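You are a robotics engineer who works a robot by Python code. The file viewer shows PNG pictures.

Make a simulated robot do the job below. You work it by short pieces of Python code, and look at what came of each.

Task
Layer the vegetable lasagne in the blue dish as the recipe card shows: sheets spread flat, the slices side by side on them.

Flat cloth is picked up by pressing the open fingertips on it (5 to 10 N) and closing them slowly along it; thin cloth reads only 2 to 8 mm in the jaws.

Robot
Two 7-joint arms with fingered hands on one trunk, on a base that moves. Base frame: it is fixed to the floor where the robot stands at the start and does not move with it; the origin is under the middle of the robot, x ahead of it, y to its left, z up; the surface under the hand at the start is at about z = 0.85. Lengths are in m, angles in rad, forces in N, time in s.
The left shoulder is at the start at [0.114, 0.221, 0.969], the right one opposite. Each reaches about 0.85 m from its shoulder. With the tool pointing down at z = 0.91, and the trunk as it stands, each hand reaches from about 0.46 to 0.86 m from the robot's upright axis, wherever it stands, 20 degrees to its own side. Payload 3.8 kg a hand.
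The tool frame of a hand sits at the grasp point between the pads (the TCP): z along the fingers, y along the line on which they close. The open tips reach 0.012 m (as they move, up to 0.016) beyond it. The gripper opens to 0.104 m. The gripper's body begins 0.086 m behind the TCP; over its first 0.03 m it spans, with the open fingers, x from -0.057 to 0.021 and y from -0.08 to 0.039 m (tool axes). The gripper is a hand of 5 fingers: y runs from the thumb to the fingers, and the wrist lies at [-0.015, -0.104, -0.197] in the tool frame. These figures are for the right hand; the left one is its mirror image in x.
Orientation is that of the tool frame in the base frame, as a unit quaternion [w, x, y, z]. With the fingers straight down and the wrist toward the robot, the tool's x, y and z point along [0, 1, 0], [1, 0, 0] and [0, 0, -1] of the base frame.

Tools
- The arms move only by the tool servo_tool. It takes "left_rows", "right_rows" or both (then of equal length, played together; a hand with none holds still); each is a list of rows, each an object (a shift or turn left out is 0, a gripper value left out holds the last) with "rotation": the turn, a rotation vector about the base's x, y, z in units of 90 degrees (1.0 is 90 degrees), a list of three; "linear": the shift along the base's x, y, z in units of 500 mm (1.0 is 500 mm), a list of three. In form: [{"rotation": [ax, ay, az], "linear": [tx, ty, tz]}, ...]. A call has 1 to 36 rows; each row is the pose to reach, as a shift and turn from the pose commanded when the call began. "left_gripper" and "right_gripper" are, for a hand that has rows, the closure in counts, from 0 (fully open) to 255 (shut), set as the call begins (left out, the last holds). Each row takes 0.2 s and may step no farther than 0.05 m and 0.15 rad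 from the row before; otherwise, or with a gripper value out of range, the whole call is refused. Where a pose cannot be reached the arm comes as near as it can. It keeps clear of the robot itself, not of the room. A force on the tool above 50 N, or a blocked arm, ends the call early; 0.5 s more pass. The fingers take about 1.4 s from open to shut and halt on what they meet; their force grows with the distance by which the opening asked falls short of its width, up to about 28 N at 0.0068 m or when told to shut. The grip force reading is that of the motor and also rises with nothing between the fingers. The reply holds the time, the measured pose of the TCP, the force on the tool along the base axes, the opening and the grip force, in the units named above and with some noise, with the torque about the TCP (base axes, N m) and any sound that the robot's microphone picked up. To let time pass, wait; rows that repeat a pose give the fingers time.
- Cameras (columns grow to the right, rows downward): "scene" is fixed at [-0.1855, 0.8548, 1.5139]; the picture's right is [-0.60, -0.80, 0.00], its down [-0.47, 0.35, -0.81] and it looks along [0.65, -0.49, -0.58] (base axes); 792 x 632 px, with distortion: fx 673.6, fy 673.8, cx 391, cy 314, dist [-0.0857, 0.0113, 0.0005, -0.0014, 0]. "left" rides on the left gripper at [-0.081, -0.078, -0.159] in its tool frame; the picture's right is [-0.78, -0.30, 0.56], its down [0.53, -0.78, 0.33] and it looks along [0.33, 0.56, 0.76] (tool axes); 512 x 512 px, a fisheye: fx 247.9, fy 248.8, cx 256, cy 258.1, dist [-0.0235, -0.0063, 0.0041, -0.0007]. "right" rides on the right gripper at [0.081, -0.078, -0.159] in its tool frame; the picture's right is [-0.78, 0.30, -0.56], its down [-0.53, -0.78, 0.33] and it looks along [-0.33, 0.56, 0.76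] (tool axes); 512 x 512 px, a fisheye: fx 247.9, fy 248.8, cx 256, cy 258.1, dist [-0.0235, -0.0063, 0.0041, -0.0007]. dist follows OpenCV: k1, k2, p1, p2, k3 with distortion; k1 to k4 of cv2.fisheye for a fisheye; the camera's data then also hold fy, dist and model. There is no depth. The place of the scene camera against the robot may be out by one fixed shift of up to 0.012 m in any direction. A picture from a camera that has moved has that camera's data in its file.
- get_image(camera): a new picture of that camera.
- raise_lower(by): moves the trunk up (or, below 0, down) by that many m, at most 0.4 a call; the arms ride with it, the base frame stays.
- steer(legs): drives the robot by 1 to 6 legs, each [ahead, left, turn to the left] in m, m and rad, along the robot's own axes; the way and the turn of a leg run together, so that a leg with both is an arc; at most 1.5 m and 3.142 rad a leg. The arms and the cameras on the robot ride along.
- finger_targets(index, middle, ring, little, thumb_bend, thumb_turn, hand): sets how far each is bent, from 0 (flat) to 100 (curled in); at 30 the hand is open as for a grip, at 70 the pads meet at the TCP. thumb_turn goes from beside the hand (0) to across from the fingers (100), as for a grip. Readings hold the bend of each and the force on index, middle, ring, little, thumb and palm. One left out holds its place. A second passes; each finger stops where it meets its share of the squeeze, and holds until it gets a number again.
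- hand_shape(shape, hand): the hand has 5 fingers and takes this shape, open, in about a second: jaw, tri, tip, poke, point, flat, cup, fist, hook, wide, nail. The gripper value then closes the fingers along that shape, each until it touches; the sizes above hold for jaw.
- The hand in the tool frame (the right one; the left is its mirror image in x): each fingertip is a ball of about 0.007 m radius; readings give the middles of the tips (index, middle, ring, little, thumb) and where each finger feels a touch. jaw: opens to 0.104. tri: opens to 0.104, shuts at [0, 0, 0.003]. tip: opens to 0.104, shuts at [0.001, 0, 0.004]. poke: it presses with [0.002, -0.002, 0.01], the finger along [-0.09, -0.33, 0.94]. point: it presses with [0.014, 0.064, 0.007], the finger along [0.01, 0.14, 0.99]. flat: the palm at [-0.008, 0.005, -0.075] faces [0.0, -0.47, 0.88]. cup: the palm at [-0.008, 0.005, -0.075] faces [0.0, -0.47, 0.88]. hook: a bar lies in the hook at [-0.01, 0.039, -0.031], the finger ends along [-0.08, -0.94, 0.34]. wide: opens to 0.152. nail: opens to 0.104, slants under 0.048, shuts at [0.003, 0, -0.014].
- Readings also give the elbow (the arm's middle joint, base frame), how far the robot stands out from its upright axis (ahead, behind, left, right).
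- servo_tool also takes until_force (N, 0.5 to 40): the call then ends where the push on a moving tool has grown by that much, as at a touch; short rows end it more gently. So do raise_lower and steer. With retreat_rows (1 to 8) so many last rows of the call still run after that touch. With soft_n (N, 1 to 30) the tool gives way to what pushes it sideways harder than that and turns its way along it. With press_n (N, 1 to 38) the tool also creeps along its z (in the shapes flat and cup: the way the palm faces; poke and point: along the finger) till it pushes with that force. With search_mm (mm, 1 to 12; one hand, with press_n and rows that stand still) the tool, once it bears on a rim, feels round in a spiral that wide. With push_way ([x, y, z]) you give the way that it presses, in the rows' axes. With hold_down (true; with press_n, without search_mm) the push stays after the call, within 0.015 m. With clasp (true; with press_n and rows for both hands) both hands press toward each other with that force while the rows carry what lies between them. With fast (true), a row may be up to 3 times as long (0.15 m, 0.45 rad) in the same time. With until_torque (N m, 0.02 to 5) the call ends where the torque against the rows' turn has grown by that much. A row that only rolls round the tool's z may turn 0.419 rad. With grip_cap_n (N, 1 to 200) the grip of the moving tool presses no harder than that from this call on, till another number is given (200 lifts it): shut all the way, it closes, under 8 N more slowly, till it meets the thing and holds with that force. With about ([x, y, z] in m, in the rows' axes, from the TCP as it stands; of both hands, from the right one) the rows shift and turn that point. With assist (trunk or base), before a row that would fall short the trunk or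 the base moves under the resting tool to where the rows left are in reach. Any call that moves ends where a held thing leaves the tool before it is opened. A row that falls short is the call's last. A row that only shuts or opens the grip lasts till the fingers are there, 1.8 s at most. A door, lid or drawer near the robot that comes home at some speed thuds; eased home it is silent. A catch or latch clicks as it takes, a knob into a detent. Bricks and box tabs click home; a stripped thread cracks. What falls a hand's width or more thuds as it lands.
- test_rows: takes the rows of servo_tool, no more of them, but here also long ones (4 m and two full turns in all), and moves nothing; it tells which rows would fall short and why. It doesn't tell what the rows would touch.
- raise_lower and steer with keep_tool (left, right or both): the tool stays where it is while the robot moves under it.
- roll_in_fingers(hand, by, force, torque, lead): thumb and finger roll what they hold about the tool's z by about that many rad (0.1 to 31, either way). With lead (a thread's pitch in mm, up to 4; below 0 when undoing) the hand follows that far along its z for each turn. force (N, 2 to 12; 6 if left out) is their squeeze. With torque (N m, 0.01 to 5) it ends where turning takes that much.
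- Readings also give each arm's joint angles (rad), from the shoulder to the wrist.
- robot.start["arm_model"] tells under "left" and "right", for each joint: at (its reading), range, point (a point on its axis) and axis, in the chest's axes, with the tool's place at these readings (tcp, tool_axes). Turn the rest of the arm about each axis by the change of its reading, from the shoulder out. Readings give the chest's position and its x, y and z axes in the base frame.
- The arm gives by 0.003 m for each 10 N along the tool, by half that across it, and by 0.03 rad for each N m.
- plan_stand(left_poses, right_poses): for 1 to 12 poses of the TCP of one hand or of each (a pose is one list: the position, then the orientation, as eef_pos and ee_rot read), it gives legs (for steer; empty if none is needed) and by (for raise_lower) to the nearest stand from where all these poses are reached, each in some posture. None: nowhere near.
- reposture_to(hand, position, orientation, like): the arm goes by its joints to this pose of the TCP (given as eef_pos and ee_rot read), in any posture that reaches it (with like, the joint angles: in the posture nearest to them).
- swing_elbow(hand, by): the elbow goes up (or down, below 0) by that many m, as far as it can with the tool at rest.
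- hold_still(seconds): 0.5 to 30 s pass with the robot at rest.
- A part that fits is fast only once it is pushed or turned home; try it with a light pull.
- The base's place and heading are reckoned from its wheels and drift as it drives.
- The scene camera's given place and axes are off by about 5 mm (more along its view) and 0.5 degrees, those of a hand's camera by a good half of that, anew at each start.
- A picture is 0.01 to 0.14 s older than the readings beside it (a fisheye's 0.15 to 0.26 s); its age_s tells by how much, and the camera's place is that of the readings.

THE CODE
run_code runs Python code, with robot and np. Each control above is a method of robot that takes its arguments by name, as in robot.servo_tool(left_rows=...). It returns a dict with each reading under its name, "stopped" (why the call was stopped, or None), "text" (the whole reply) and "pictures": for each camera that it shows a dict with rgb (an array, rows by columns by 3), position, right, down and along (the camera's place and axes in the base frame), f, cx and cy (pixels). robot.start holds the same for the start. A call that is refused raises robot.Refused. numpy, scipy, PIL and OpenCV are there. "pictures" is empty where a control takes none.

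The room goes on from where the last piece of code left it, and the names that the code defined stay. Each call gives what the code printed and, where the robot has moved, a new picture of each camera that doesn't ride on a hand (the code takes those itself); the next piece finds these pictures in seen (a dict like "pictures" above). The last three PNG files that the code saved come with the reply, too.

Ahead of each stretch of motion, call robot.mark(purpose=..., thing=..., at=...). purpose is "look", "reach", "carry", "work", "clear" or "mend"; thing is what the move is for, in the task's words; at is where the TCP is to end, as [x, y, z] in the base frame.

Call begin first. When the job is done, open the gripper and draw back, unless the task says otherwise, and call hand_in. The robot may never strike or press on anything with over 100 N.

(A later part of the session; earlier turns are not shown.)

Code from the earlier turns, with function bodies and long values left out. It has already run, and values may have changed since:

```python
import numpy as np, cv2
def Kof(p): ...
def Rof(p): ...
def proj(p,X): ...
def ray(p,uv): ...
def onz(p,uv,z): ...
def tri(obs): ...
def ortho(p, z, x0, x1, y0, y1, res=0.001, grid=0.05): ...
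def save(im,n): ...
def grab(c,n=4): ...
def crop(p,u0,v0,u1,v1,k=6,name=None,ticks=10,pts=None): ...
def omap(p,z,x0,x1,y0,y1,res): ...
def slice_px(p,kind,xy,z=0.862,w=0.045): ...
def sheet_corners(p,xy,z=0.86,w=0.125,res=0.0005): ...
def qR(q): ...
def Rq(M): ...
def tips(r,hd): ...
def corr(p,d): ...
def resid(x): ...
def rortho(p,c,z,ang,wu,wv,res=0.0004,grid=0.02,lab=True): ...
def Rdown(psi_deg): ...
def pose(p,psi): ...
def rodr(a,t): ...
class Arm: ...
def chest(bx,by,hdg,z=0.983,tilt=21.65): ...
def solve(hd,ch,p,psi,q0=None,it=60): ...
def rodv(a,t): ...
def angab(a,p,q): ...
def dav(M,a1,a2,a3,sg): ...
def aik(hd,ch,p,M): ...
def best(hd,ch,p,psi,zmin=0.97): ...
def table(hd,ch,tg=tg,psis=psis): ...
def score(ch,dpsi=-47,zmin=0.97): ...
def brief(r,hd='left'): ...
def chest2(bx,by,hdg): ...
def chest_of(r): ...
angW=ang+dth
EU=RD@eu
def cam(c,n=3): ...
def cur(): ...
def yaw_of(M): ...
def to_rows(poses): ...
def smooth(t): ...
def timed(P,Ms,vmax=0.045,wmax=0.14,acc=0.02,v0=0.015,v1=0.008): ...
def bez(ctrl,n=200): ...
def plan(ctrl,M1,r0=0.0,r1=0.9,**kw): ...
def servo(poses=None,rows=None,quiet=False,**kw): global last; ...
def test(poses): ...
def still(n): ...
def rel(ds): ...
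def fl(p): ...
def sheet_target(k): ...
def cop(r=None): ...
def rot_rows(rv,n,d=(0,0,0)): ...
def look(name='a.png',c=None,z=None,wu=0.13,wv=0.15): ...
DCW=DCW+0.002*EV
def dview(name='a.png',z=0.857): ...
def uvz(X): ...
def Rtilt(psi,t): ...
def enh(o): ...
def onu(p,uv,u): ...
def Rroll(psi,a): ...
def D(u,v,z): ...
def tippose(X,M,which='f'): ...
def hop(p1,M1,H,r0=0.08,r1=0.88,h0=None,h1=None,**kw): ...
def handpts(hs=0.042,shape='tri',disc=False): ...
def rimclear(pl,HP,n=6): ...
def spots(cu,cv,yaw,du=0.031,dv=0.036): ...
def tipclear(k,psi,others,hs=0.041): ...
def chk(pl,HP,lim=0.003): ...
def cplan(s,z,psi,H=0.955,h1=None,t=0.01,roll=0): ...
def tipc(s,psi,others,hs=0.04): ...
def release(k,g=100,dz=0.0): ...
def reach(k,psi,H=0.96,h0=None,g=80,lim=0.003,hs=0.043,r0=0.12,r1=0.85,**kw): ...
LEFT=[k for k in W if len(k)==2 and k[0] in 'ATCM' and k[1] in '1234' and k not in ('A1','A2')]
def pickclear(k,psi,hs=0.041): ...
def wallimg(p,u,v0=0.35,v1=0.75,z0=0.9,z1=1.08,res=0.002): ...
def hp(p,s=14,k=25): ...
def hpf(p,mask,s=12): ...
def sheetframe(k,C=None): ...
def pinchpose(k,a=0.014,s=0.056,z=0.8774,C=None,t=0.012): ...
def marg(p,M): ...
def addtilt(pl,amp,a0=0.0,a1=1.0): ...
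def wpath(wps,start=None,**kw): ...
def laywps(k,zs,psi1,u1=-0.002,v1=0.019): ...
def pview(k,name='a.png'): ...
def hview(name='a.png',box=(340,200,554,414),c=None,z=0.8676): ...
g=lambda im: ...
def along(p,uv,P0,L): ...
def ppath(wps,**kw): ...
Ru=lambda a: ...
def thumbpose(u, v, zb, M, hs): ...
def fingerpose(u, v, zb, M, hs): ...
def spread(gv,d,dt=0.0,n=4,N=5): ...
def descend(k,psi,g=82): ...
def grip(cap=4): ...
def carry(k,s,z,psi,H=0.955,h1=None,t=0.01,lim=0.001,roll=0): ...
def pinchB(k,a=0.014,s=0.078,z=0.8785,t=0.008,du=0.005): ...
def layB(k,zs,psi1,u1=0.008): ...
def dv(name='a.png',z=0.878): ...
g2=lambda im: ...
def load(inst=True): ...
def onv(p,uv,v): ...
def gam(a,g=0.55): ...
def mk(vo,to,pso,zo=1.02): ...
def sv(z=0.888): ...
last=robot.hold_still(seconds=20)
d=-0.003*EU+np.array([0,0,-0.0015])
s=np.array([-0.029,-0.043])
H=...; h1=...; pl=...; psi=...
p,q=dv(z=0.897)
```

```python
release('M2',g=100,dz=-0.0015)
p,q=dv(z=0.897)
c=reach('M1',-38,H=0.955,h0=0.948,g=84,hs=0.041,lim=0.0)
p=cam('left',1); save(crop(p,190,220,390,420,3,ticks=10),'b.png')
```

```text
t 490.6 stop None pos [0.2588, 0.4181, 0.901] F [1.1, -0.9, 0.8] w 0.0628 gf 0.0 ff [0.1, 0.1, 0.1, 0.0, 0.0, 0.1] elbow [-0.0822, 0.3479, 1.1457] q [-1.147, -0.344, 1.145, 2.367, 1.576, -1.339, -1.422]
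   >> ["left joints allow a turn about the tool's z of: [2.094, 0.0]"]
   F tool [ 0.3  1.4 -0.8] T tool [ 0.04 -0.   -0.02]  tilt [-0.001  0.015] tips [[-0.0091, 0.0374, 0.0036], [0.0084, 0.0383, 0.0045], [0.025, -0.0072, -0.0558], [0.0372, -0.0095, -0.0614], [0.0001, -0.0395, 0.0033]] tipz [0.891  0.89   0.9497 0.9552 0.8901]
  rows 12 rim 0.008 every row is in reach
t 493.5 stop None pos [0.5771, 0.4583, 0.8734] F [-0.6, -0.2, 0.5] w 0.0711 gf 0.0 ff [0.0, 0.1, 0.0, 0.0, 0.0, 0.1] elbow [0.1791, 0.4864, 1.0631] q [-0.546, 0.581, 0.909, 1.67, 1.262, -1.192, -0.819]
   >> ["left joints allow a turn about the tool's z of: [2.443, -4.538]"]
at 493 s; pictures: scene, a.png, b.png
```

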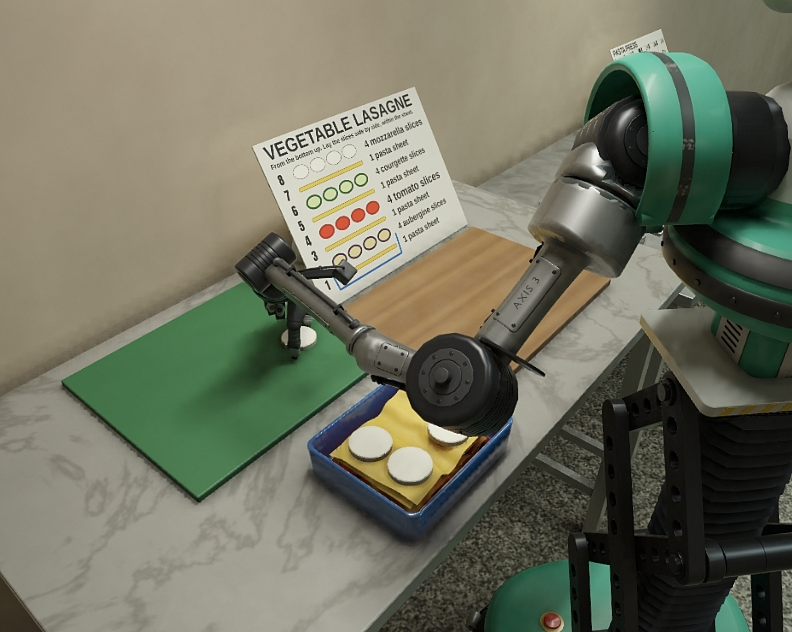

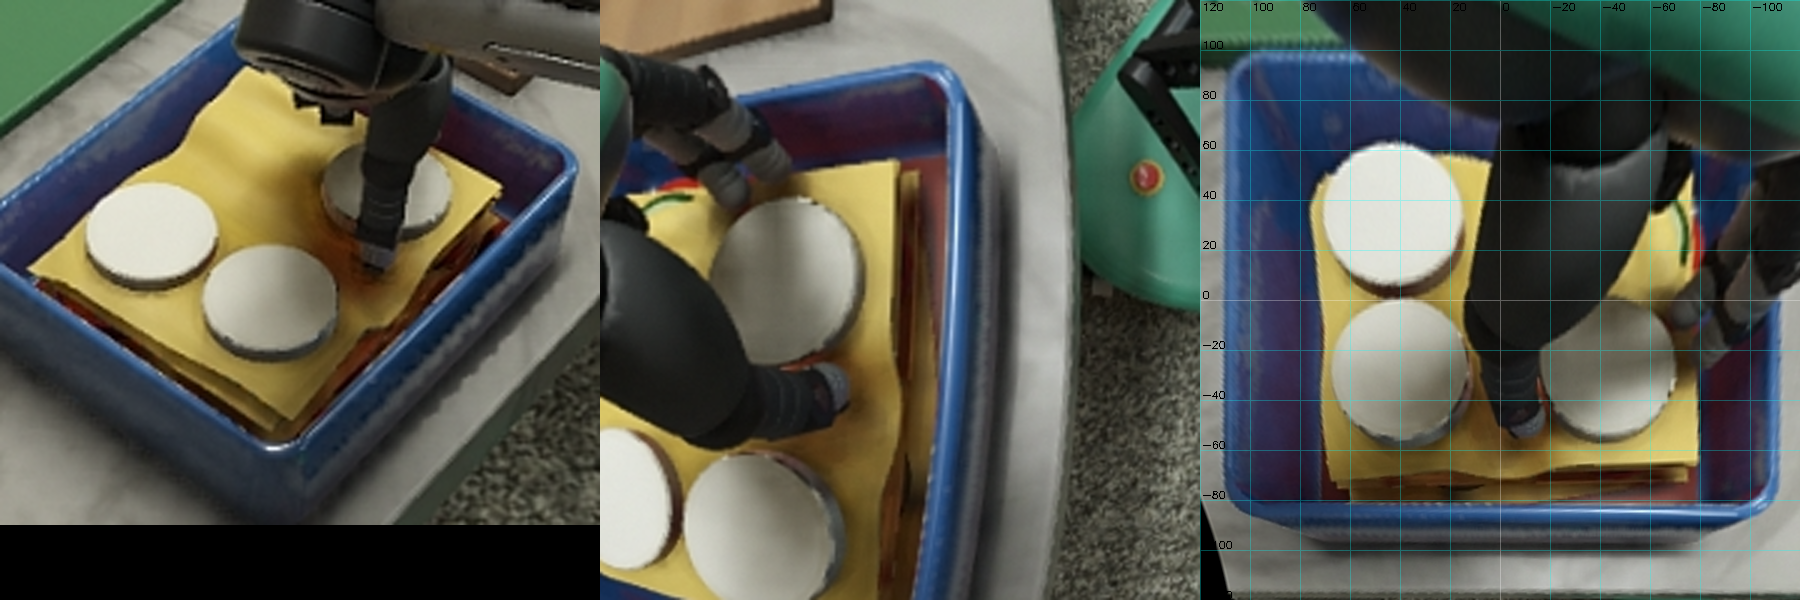

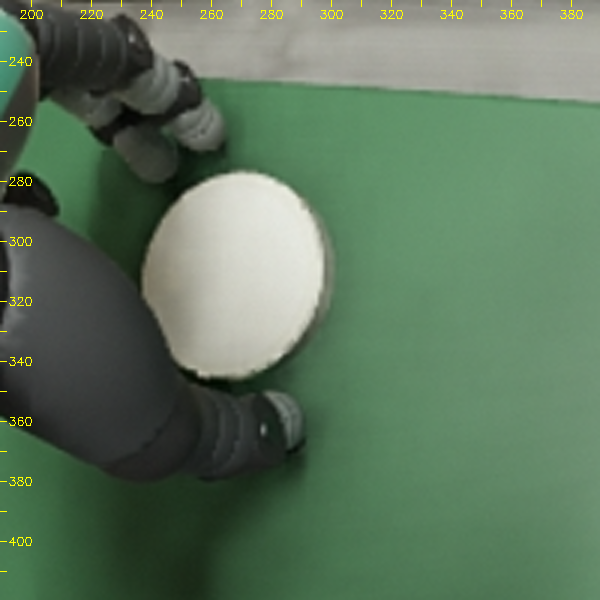

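```python
grip(cap=3); LEFT.remove('M1')
carry('M1',np.array([0.034,-0.037]),0.9035,-44,H=0.958,h1=0.952)
p,q=dv(z=0.897)
save(np.hstack([crop(q,360,365,480,475,7,ticks=10),crop(p,200,220,330,330,7,ticks=10)]),'b.png')
```

```text
t 495.4 stop None pos [0.5769, 0.4582, 0.8736] F [-0.6, -0.3, -0.3] w 0.0469 gf 3.0 ff [0.9, 1.6, 0.0, 0.0, 2.5, 0.1] elbow [0.1791, 0.4864, 1.0631] q [-0.546, 0.581, 0.909, 1.672, 1.262, -1.19, -0.819]
   >> ["left joints allow a turn about the tool's z of: [2.443, -4.538]"]
  rows 11 rim 0.014 every row is in reach
t 498.3 stop None pos [0.3208, 0.4375, 0.9056] F [0.4, 0.9, 0.1] w 0.0435 gf 3.5 ff [1.5, 1.5, 0.0, 0.1, 2.8, 0.0] elbow [-0.0518, 0.409, 1.146] q [-1.155, -0.106, 1.121, 2.302, 1.573, -1.19, -1.183]
   >> ["left joints allow a turn about the tool's z of: [2.618, -0.524]"]
   F tool [ 0.9 -0.3 -0.1] T tool [ 0.01 -0.02  0.01]  tilt [-0.005  0.013] tips [[-0.008, 0.0275, 0.0037], [0.0076, 0.027, 0.0039], [0.0247, -0.0062, -0.0601], [0.0358, -0.0062, -0.0661], [0.0005, -0.0326, 0.0028]] tipz [0.8953 0.895  0.9585 0.9644 0.8954]
at 498 s; pictures: scene, a.png, b.png
```

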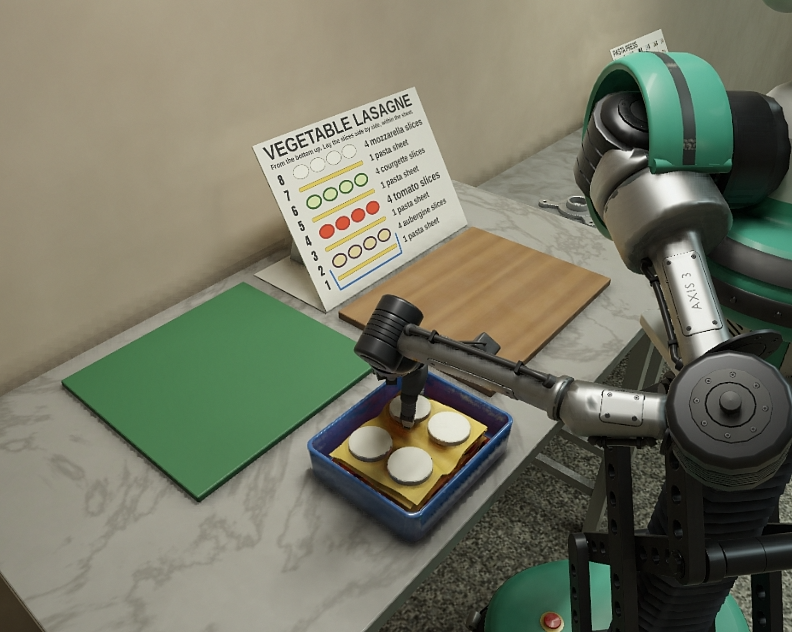

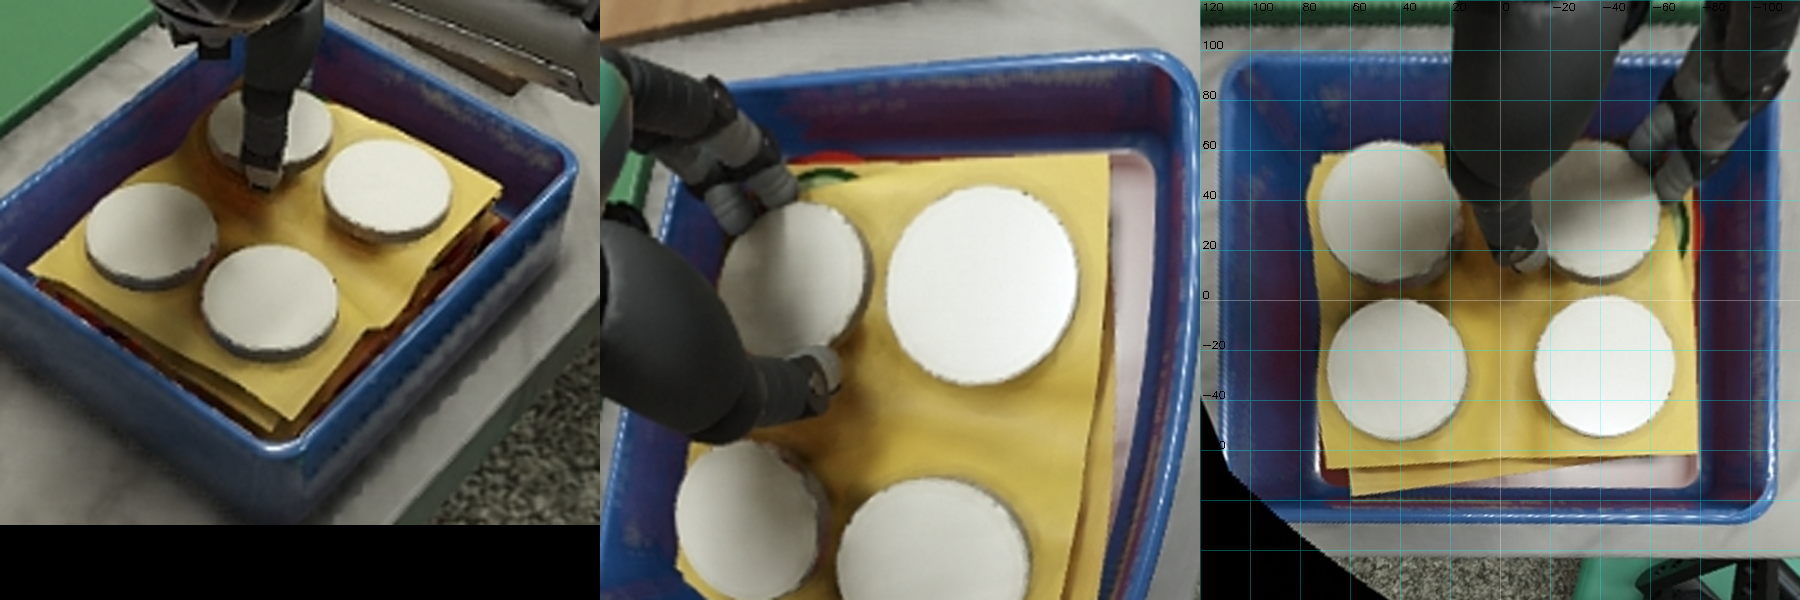

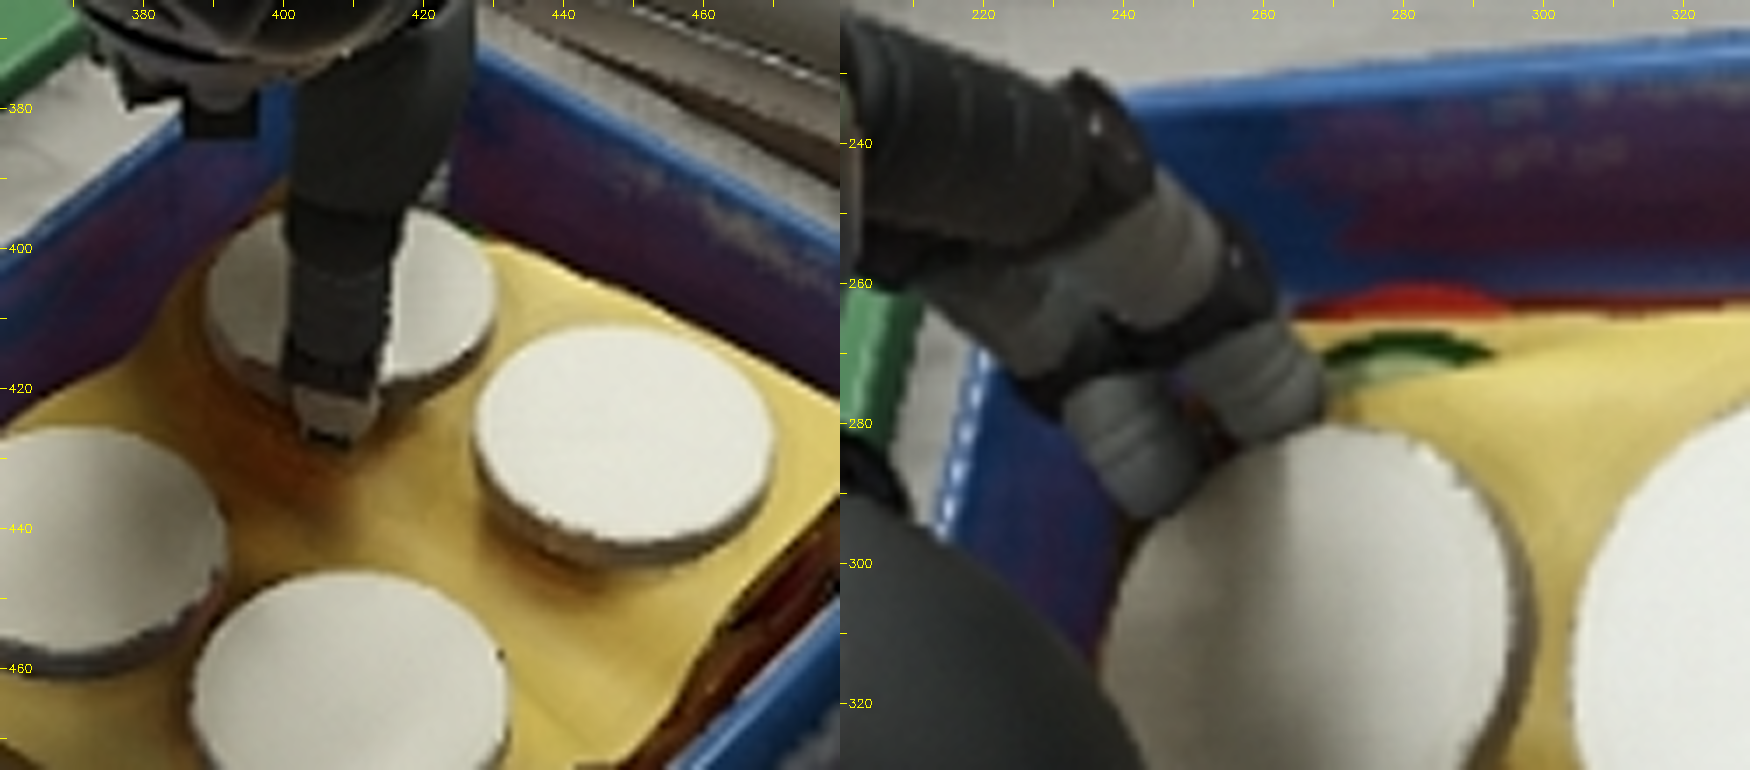

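```python
servo(rows=rel([(0,0,-0.0025),(0,0,-0.003)]),quiet=True); cop()
release('M1',g=100,dz=0.0)
p=cam('left',3); q=cam('scene',3)
print(uvz(p['position']),uvz(cur()[0]))
save(np.hstack([crop(q,360,365,480,475,7,ticks=10),crop(p,240,235,340,325,9,ticks=10)[:770]]),'b.png')
save(np.hstack([rortho(p,DCW,z,angW,0.12,0.12) for z in (0.868,0.879,0.889)]),'a.png')
```

```text
>> ["left joints allow a turn about the tool's z of: [2.618, -0.524]"]
   F tool [ 0.4 -1.6 -1.4] T tool [-0.02  0.01 -0.01] cop y 0.015 x 0.005 tilt [-0.005  0.011] tips [[-0.008, 0.0275, 0.0037], [0.0076, 0.027, 0.0039], [0.0247, -0.0062, -0.0601], [0.0358, -0.0062, -0.0661], [0.0001, -0.0327, 0.0038]] tipz [0.892  0.8918 0.9553 0.9613 0.8912]
t 500.1 stop None pos [0.3205, 0.4359, 0.9014] F [0.0, -0.2, 0.4] w 0.0645 gf 0.1 ff [0.1, 0.0, 0.0, 0.1, 0.1, 0.0] elbow [-0.0512, 0.4091, 1.1427] q [-1.15, -0.106, 1.114, 2.295, 1.567, -1.187, -1.187]
   >> ["left joints allow a turn about the tool's z of: [2.618, -0.524]"]
   F tool [-0.1  0.1 -0.4] T tool [ 0.02 -0.01 -0.02]  tilt [-0.005  0.011] tips [[-0.008, 0.0379, 0.0035], [0.009, 0.0404, 0.0039], [0.0253, -0.0062, -0.0565], [0.037, -0.0078, -0.0624], [0.0003, -0.04, 0.0033]] tipz [0.8914 0.8909 0.9507 0.9565 0.8907]
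[[-0.0729 -0.0183  1.0595]] [[ 0.0351 -0.0398  0.9014]]
at 500 s; pictures: scene, b.png, a.png
```

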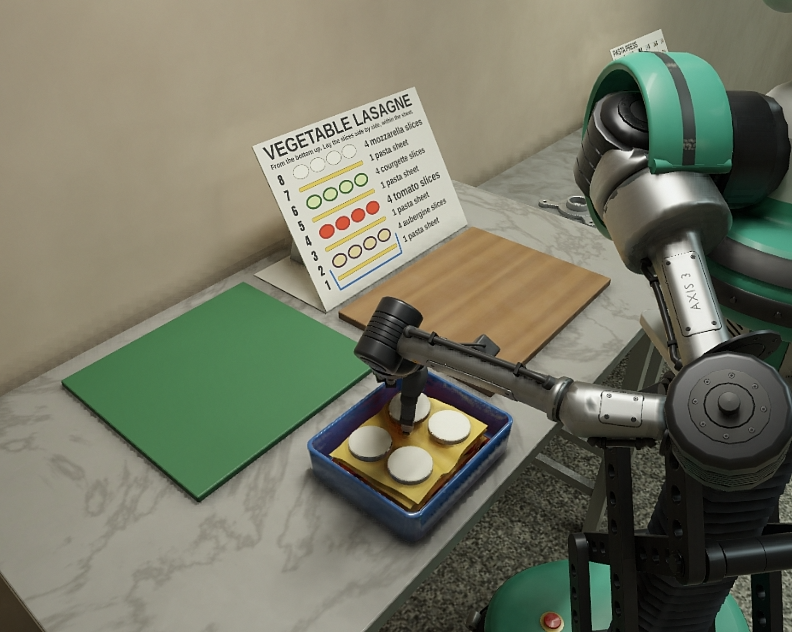

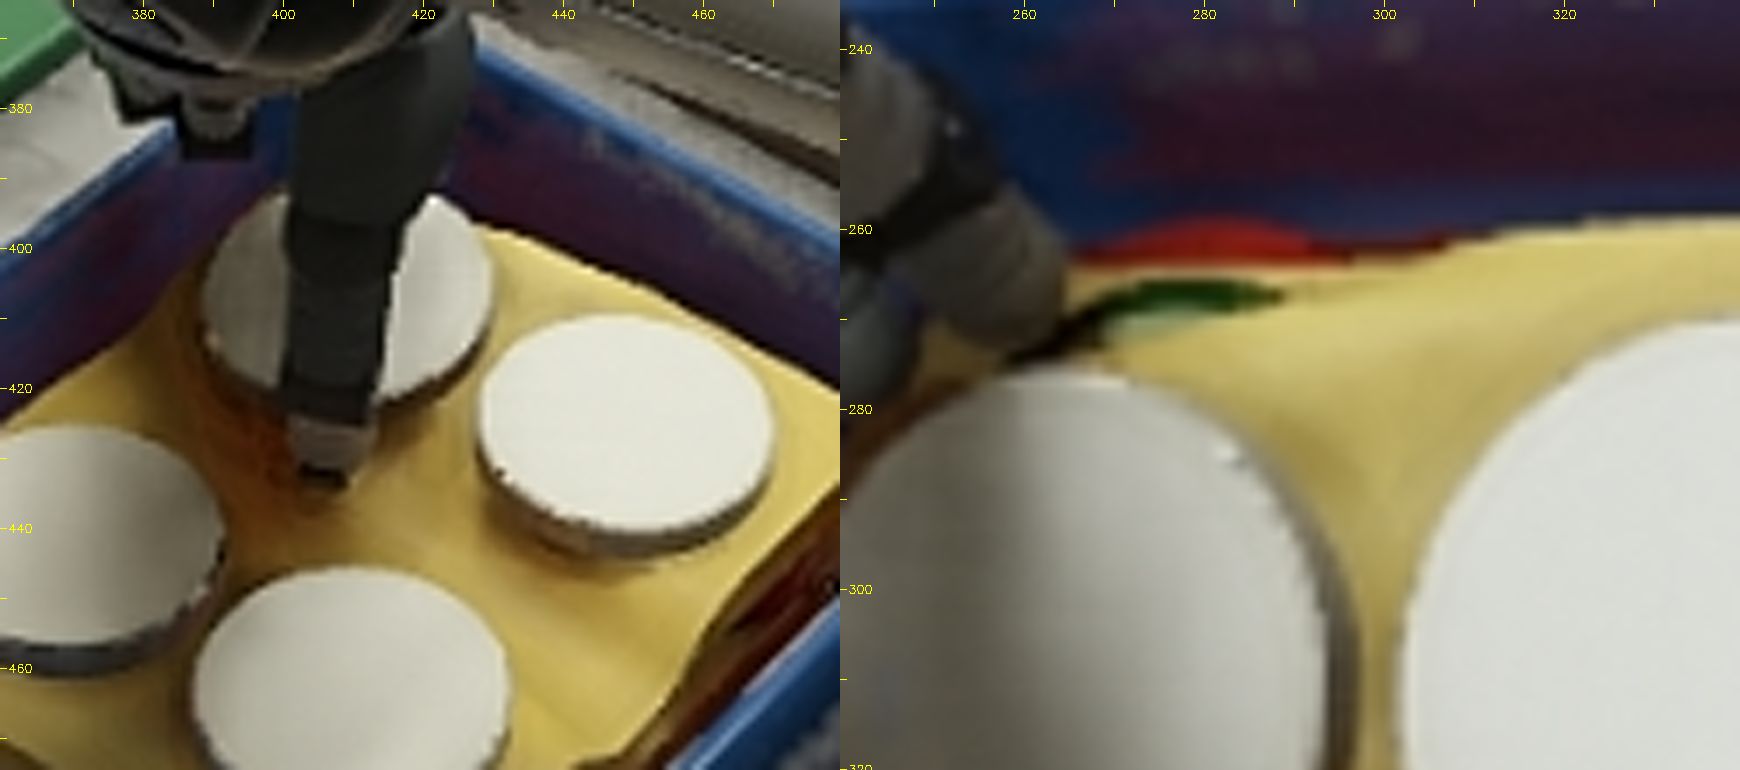

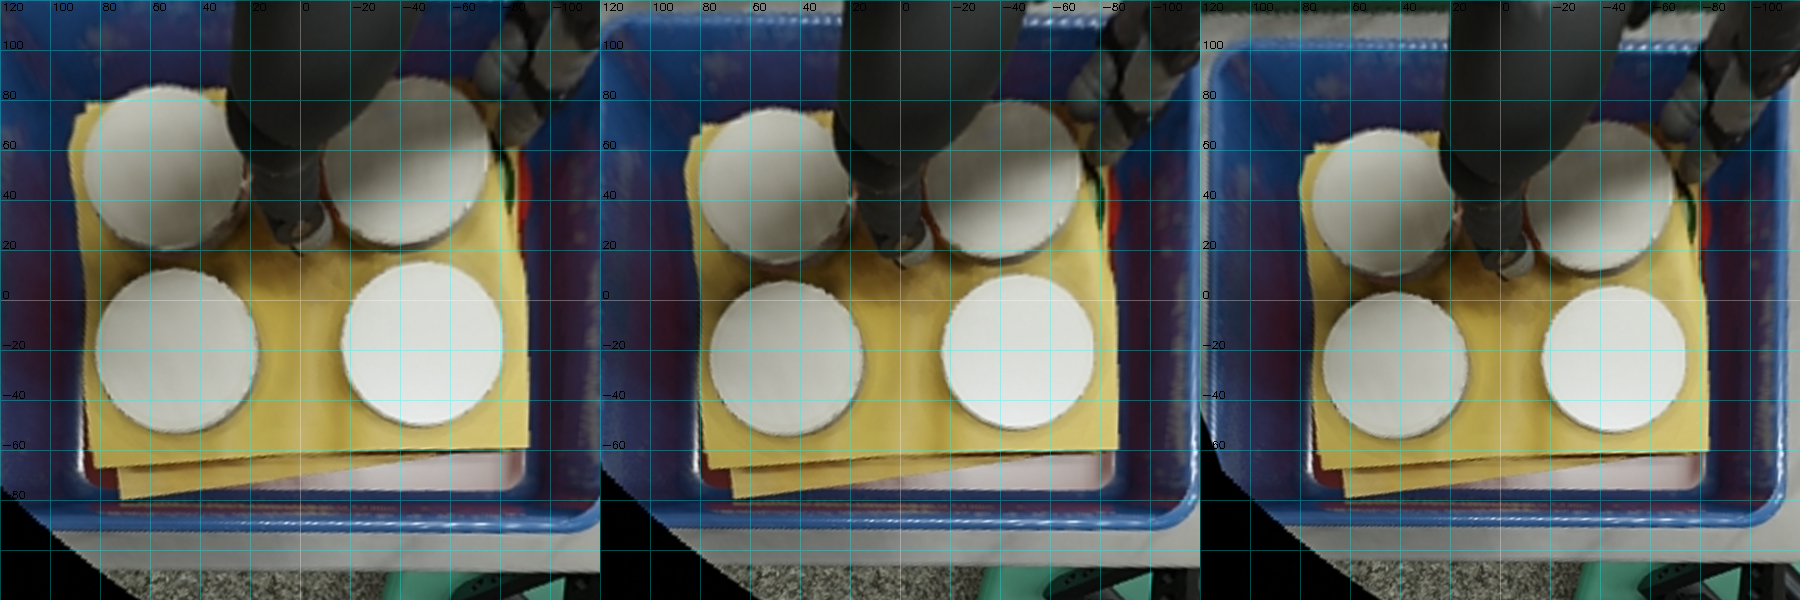

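```python
p0,M0=cur(); tgt=D(0.138,-0.123,0.965)
robot.mark(purpose='clear',thing='lasagne',at=fl(tgt))
pl=plan([p0+[0,0,0.05],p0+[0,0,0.066],tgt],M0,v0=0.006,v1=0.008,acc=0.018)
chk(pl,handpts(0.041),0.0)
servo(pl,quiet=True)
p=cam('left',5); q=cam('scene',5)
print(uvz(p['position']))
save(np.hstack([gam(rortho(p,DCW,z,angW,0.1,0.12,res=0.0003),0.7) for z in (0.869,0.889)]),'a.png')
save(gam(crop(q,300,360,520,545,6,ticks=10),0.8),'b.png')
```

```text
rows 7 rim 0.01 every row is in reach
   >> ["left joints allow a turn about the tool's z of: [2.967, -0.349]"]
[[ 0.0278 -0.102   1.1254]]
at 502 s; pictures: scene, a.png, b.png
```

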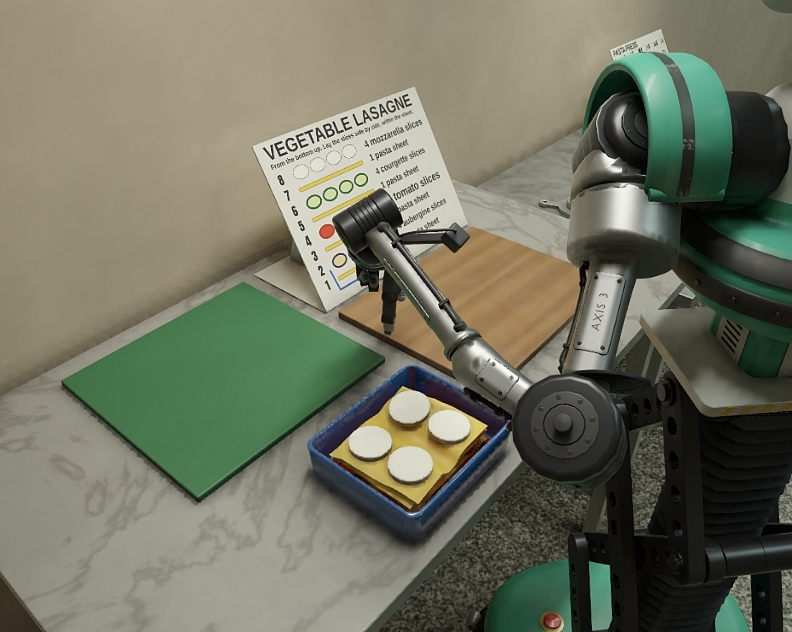

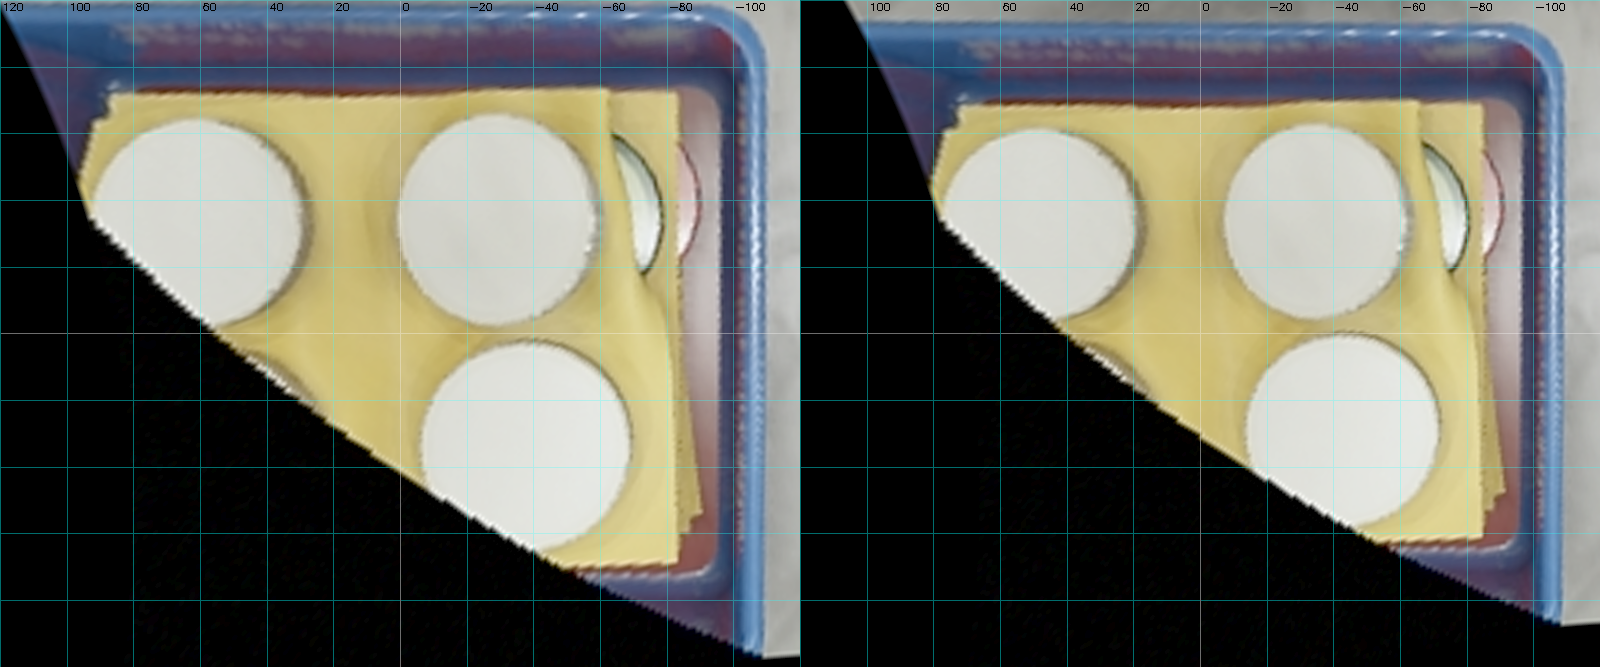

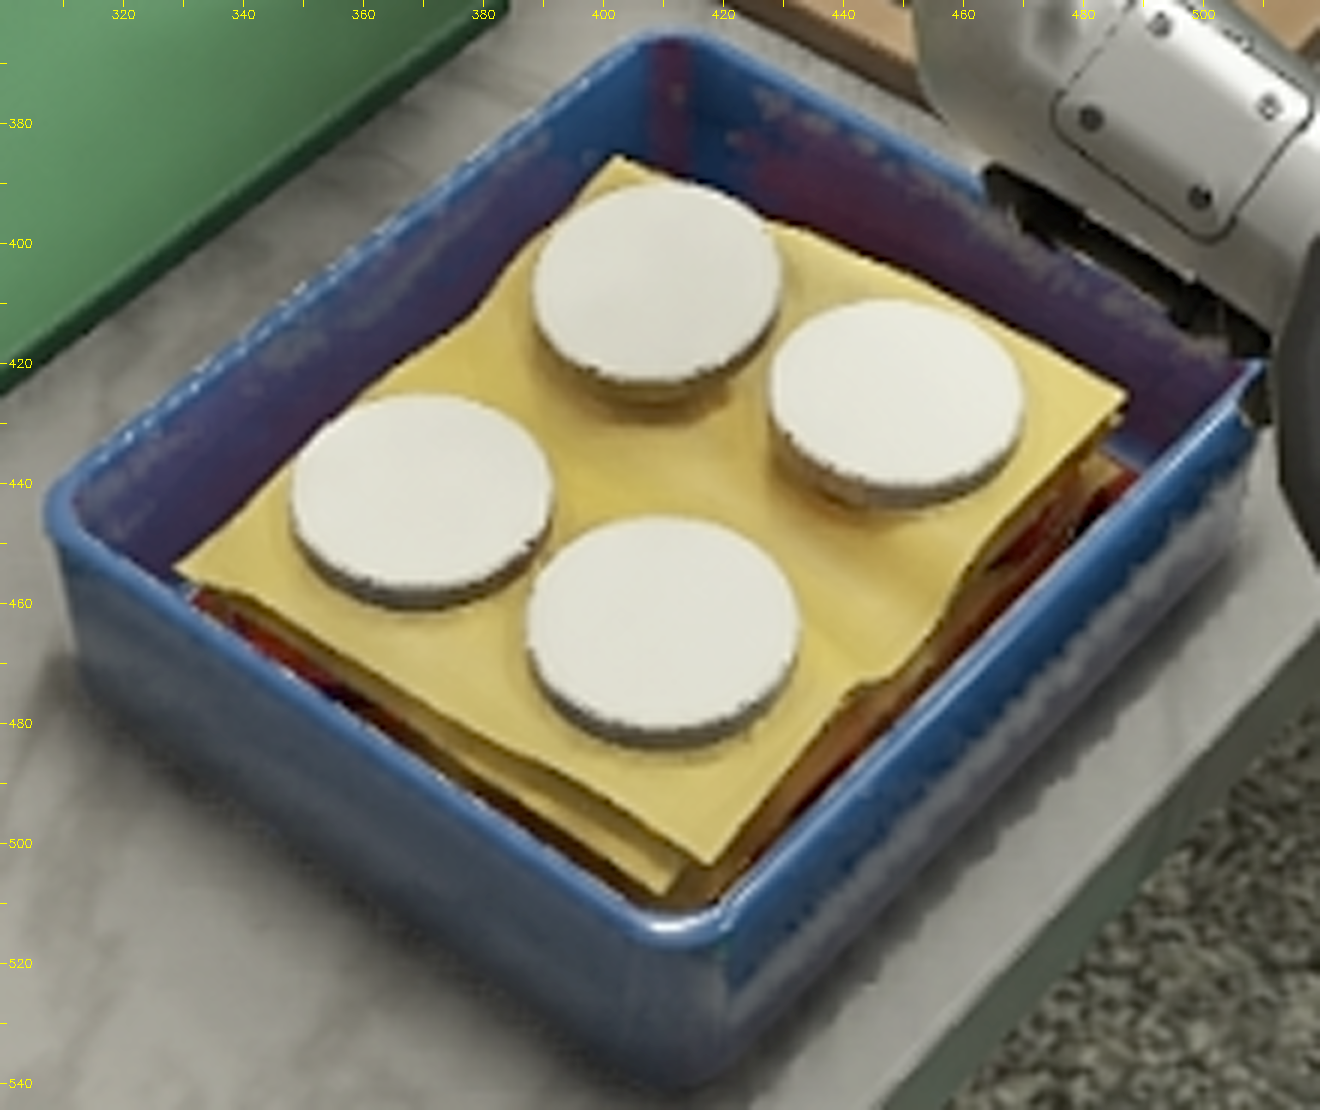

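```python
p0,M0=cur(); tgt=D(0.15,-0.205,0.955); print(last['left_elbow'])
robot.mark(purpose='look',thing='tomato slice',at=fl(tgt))
pl=plan([0.5*(p0+tgt),tgt],M0,v0=0.008,v1=0.008,acc=0.018)
chk(pl,handpts(0.06),0.0)
servo(pl,left_gripper=0)
p=cam('left',8)
print(uvz(p['position']))
save(np.hstack([gam(rortho(p,D(0.01,-0.07,0.86),z,angW,0.09,0.05,res=0.00015,grid=0.01),0.6) for z in (0.869,0.879)]),'a.png')
save(gam(cv2.resize(p['rgb'],(1024,1024),interpolation=cv2.INTER_CUBIC),0.7),'b.png')
```

```text
[0.0517, 0.4679, 1.0817]
  rows 5 rim 0.051 every row is in reach
t 503.4 stop None pos [0.4713, 0.2989, 0.955] F [-0.4, -0.2, -0.4] w 0.0971 gf 0.0 ff [0.0, 0.1, 0.0, 0.0, 0.0, 0.1] elbow [0.0998, 0.4721, 1.0637] q [-0.745, 0.38, 0.869, 2.412, 1.108, -1.293, -0.408]
   >> ["left joints allow a turn about the tool's z of: [3.316, -0.175]"]
[[ 0.0432 -0.1861  1.1132]]
at 504 s; pictures: scene, a.png, b.png
```

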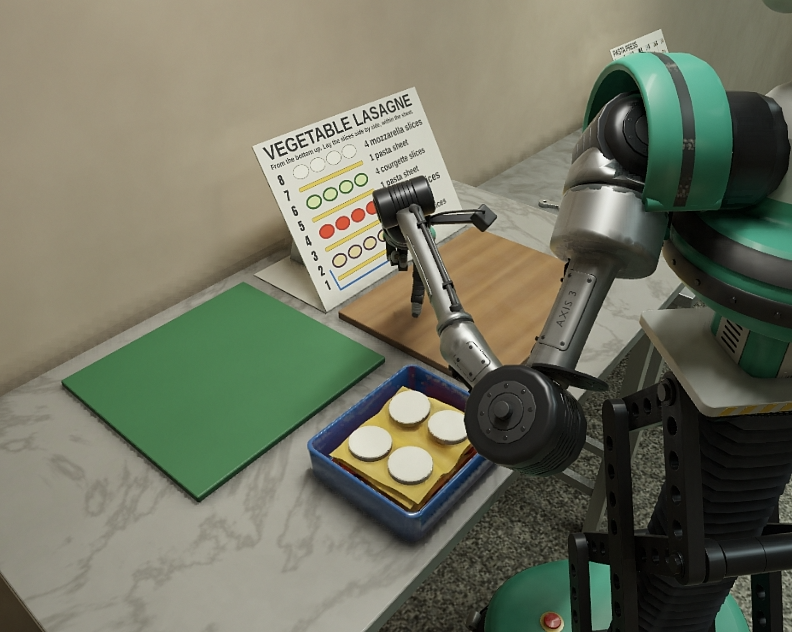

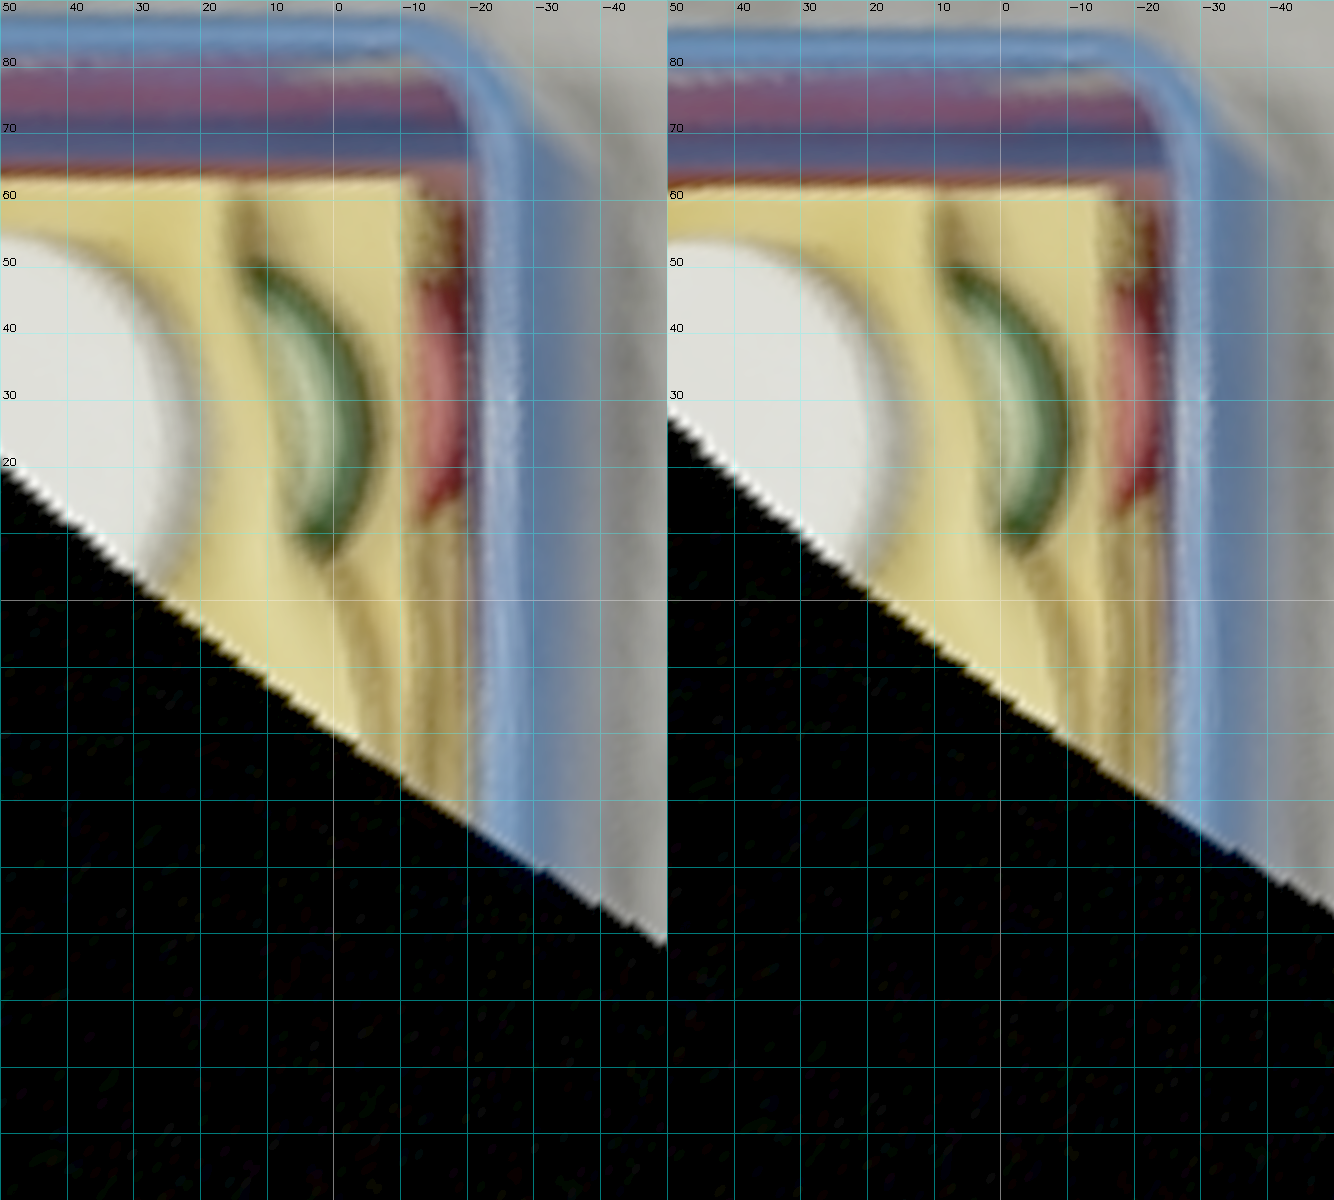

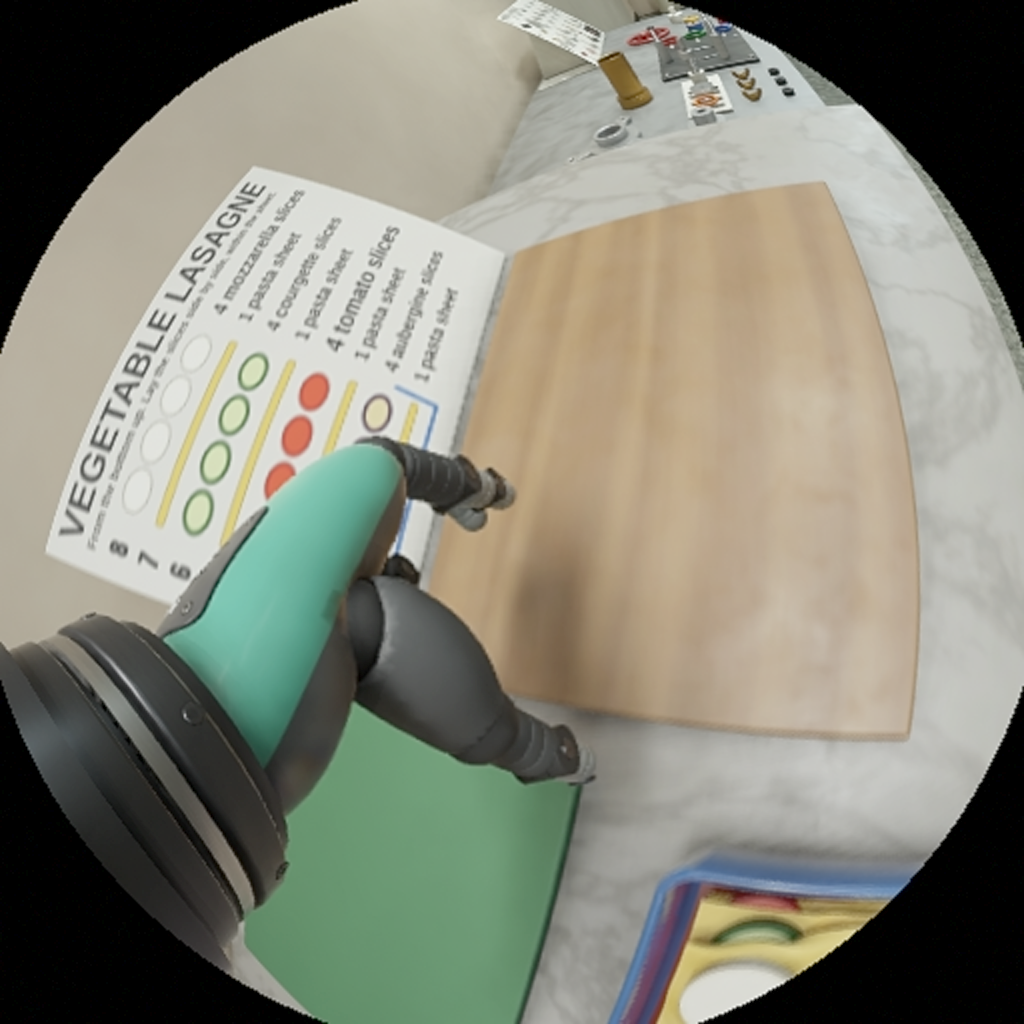

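```python
p=cam('left',8); q=cam('scene',5)
save(np.hstack([gam(rortho(p,D(0.03,-0.07,0.86),z,angW,0.06,0.04,res=0.00012,grid=0.01),0.55) for z in (0.869,0.877)]),'a.png')
save(gam(crop(q,315,420,440,525,10,ticks=10),0.6),'b.png')
```

```text
at 506 s; pictures: a.png, b.png
```

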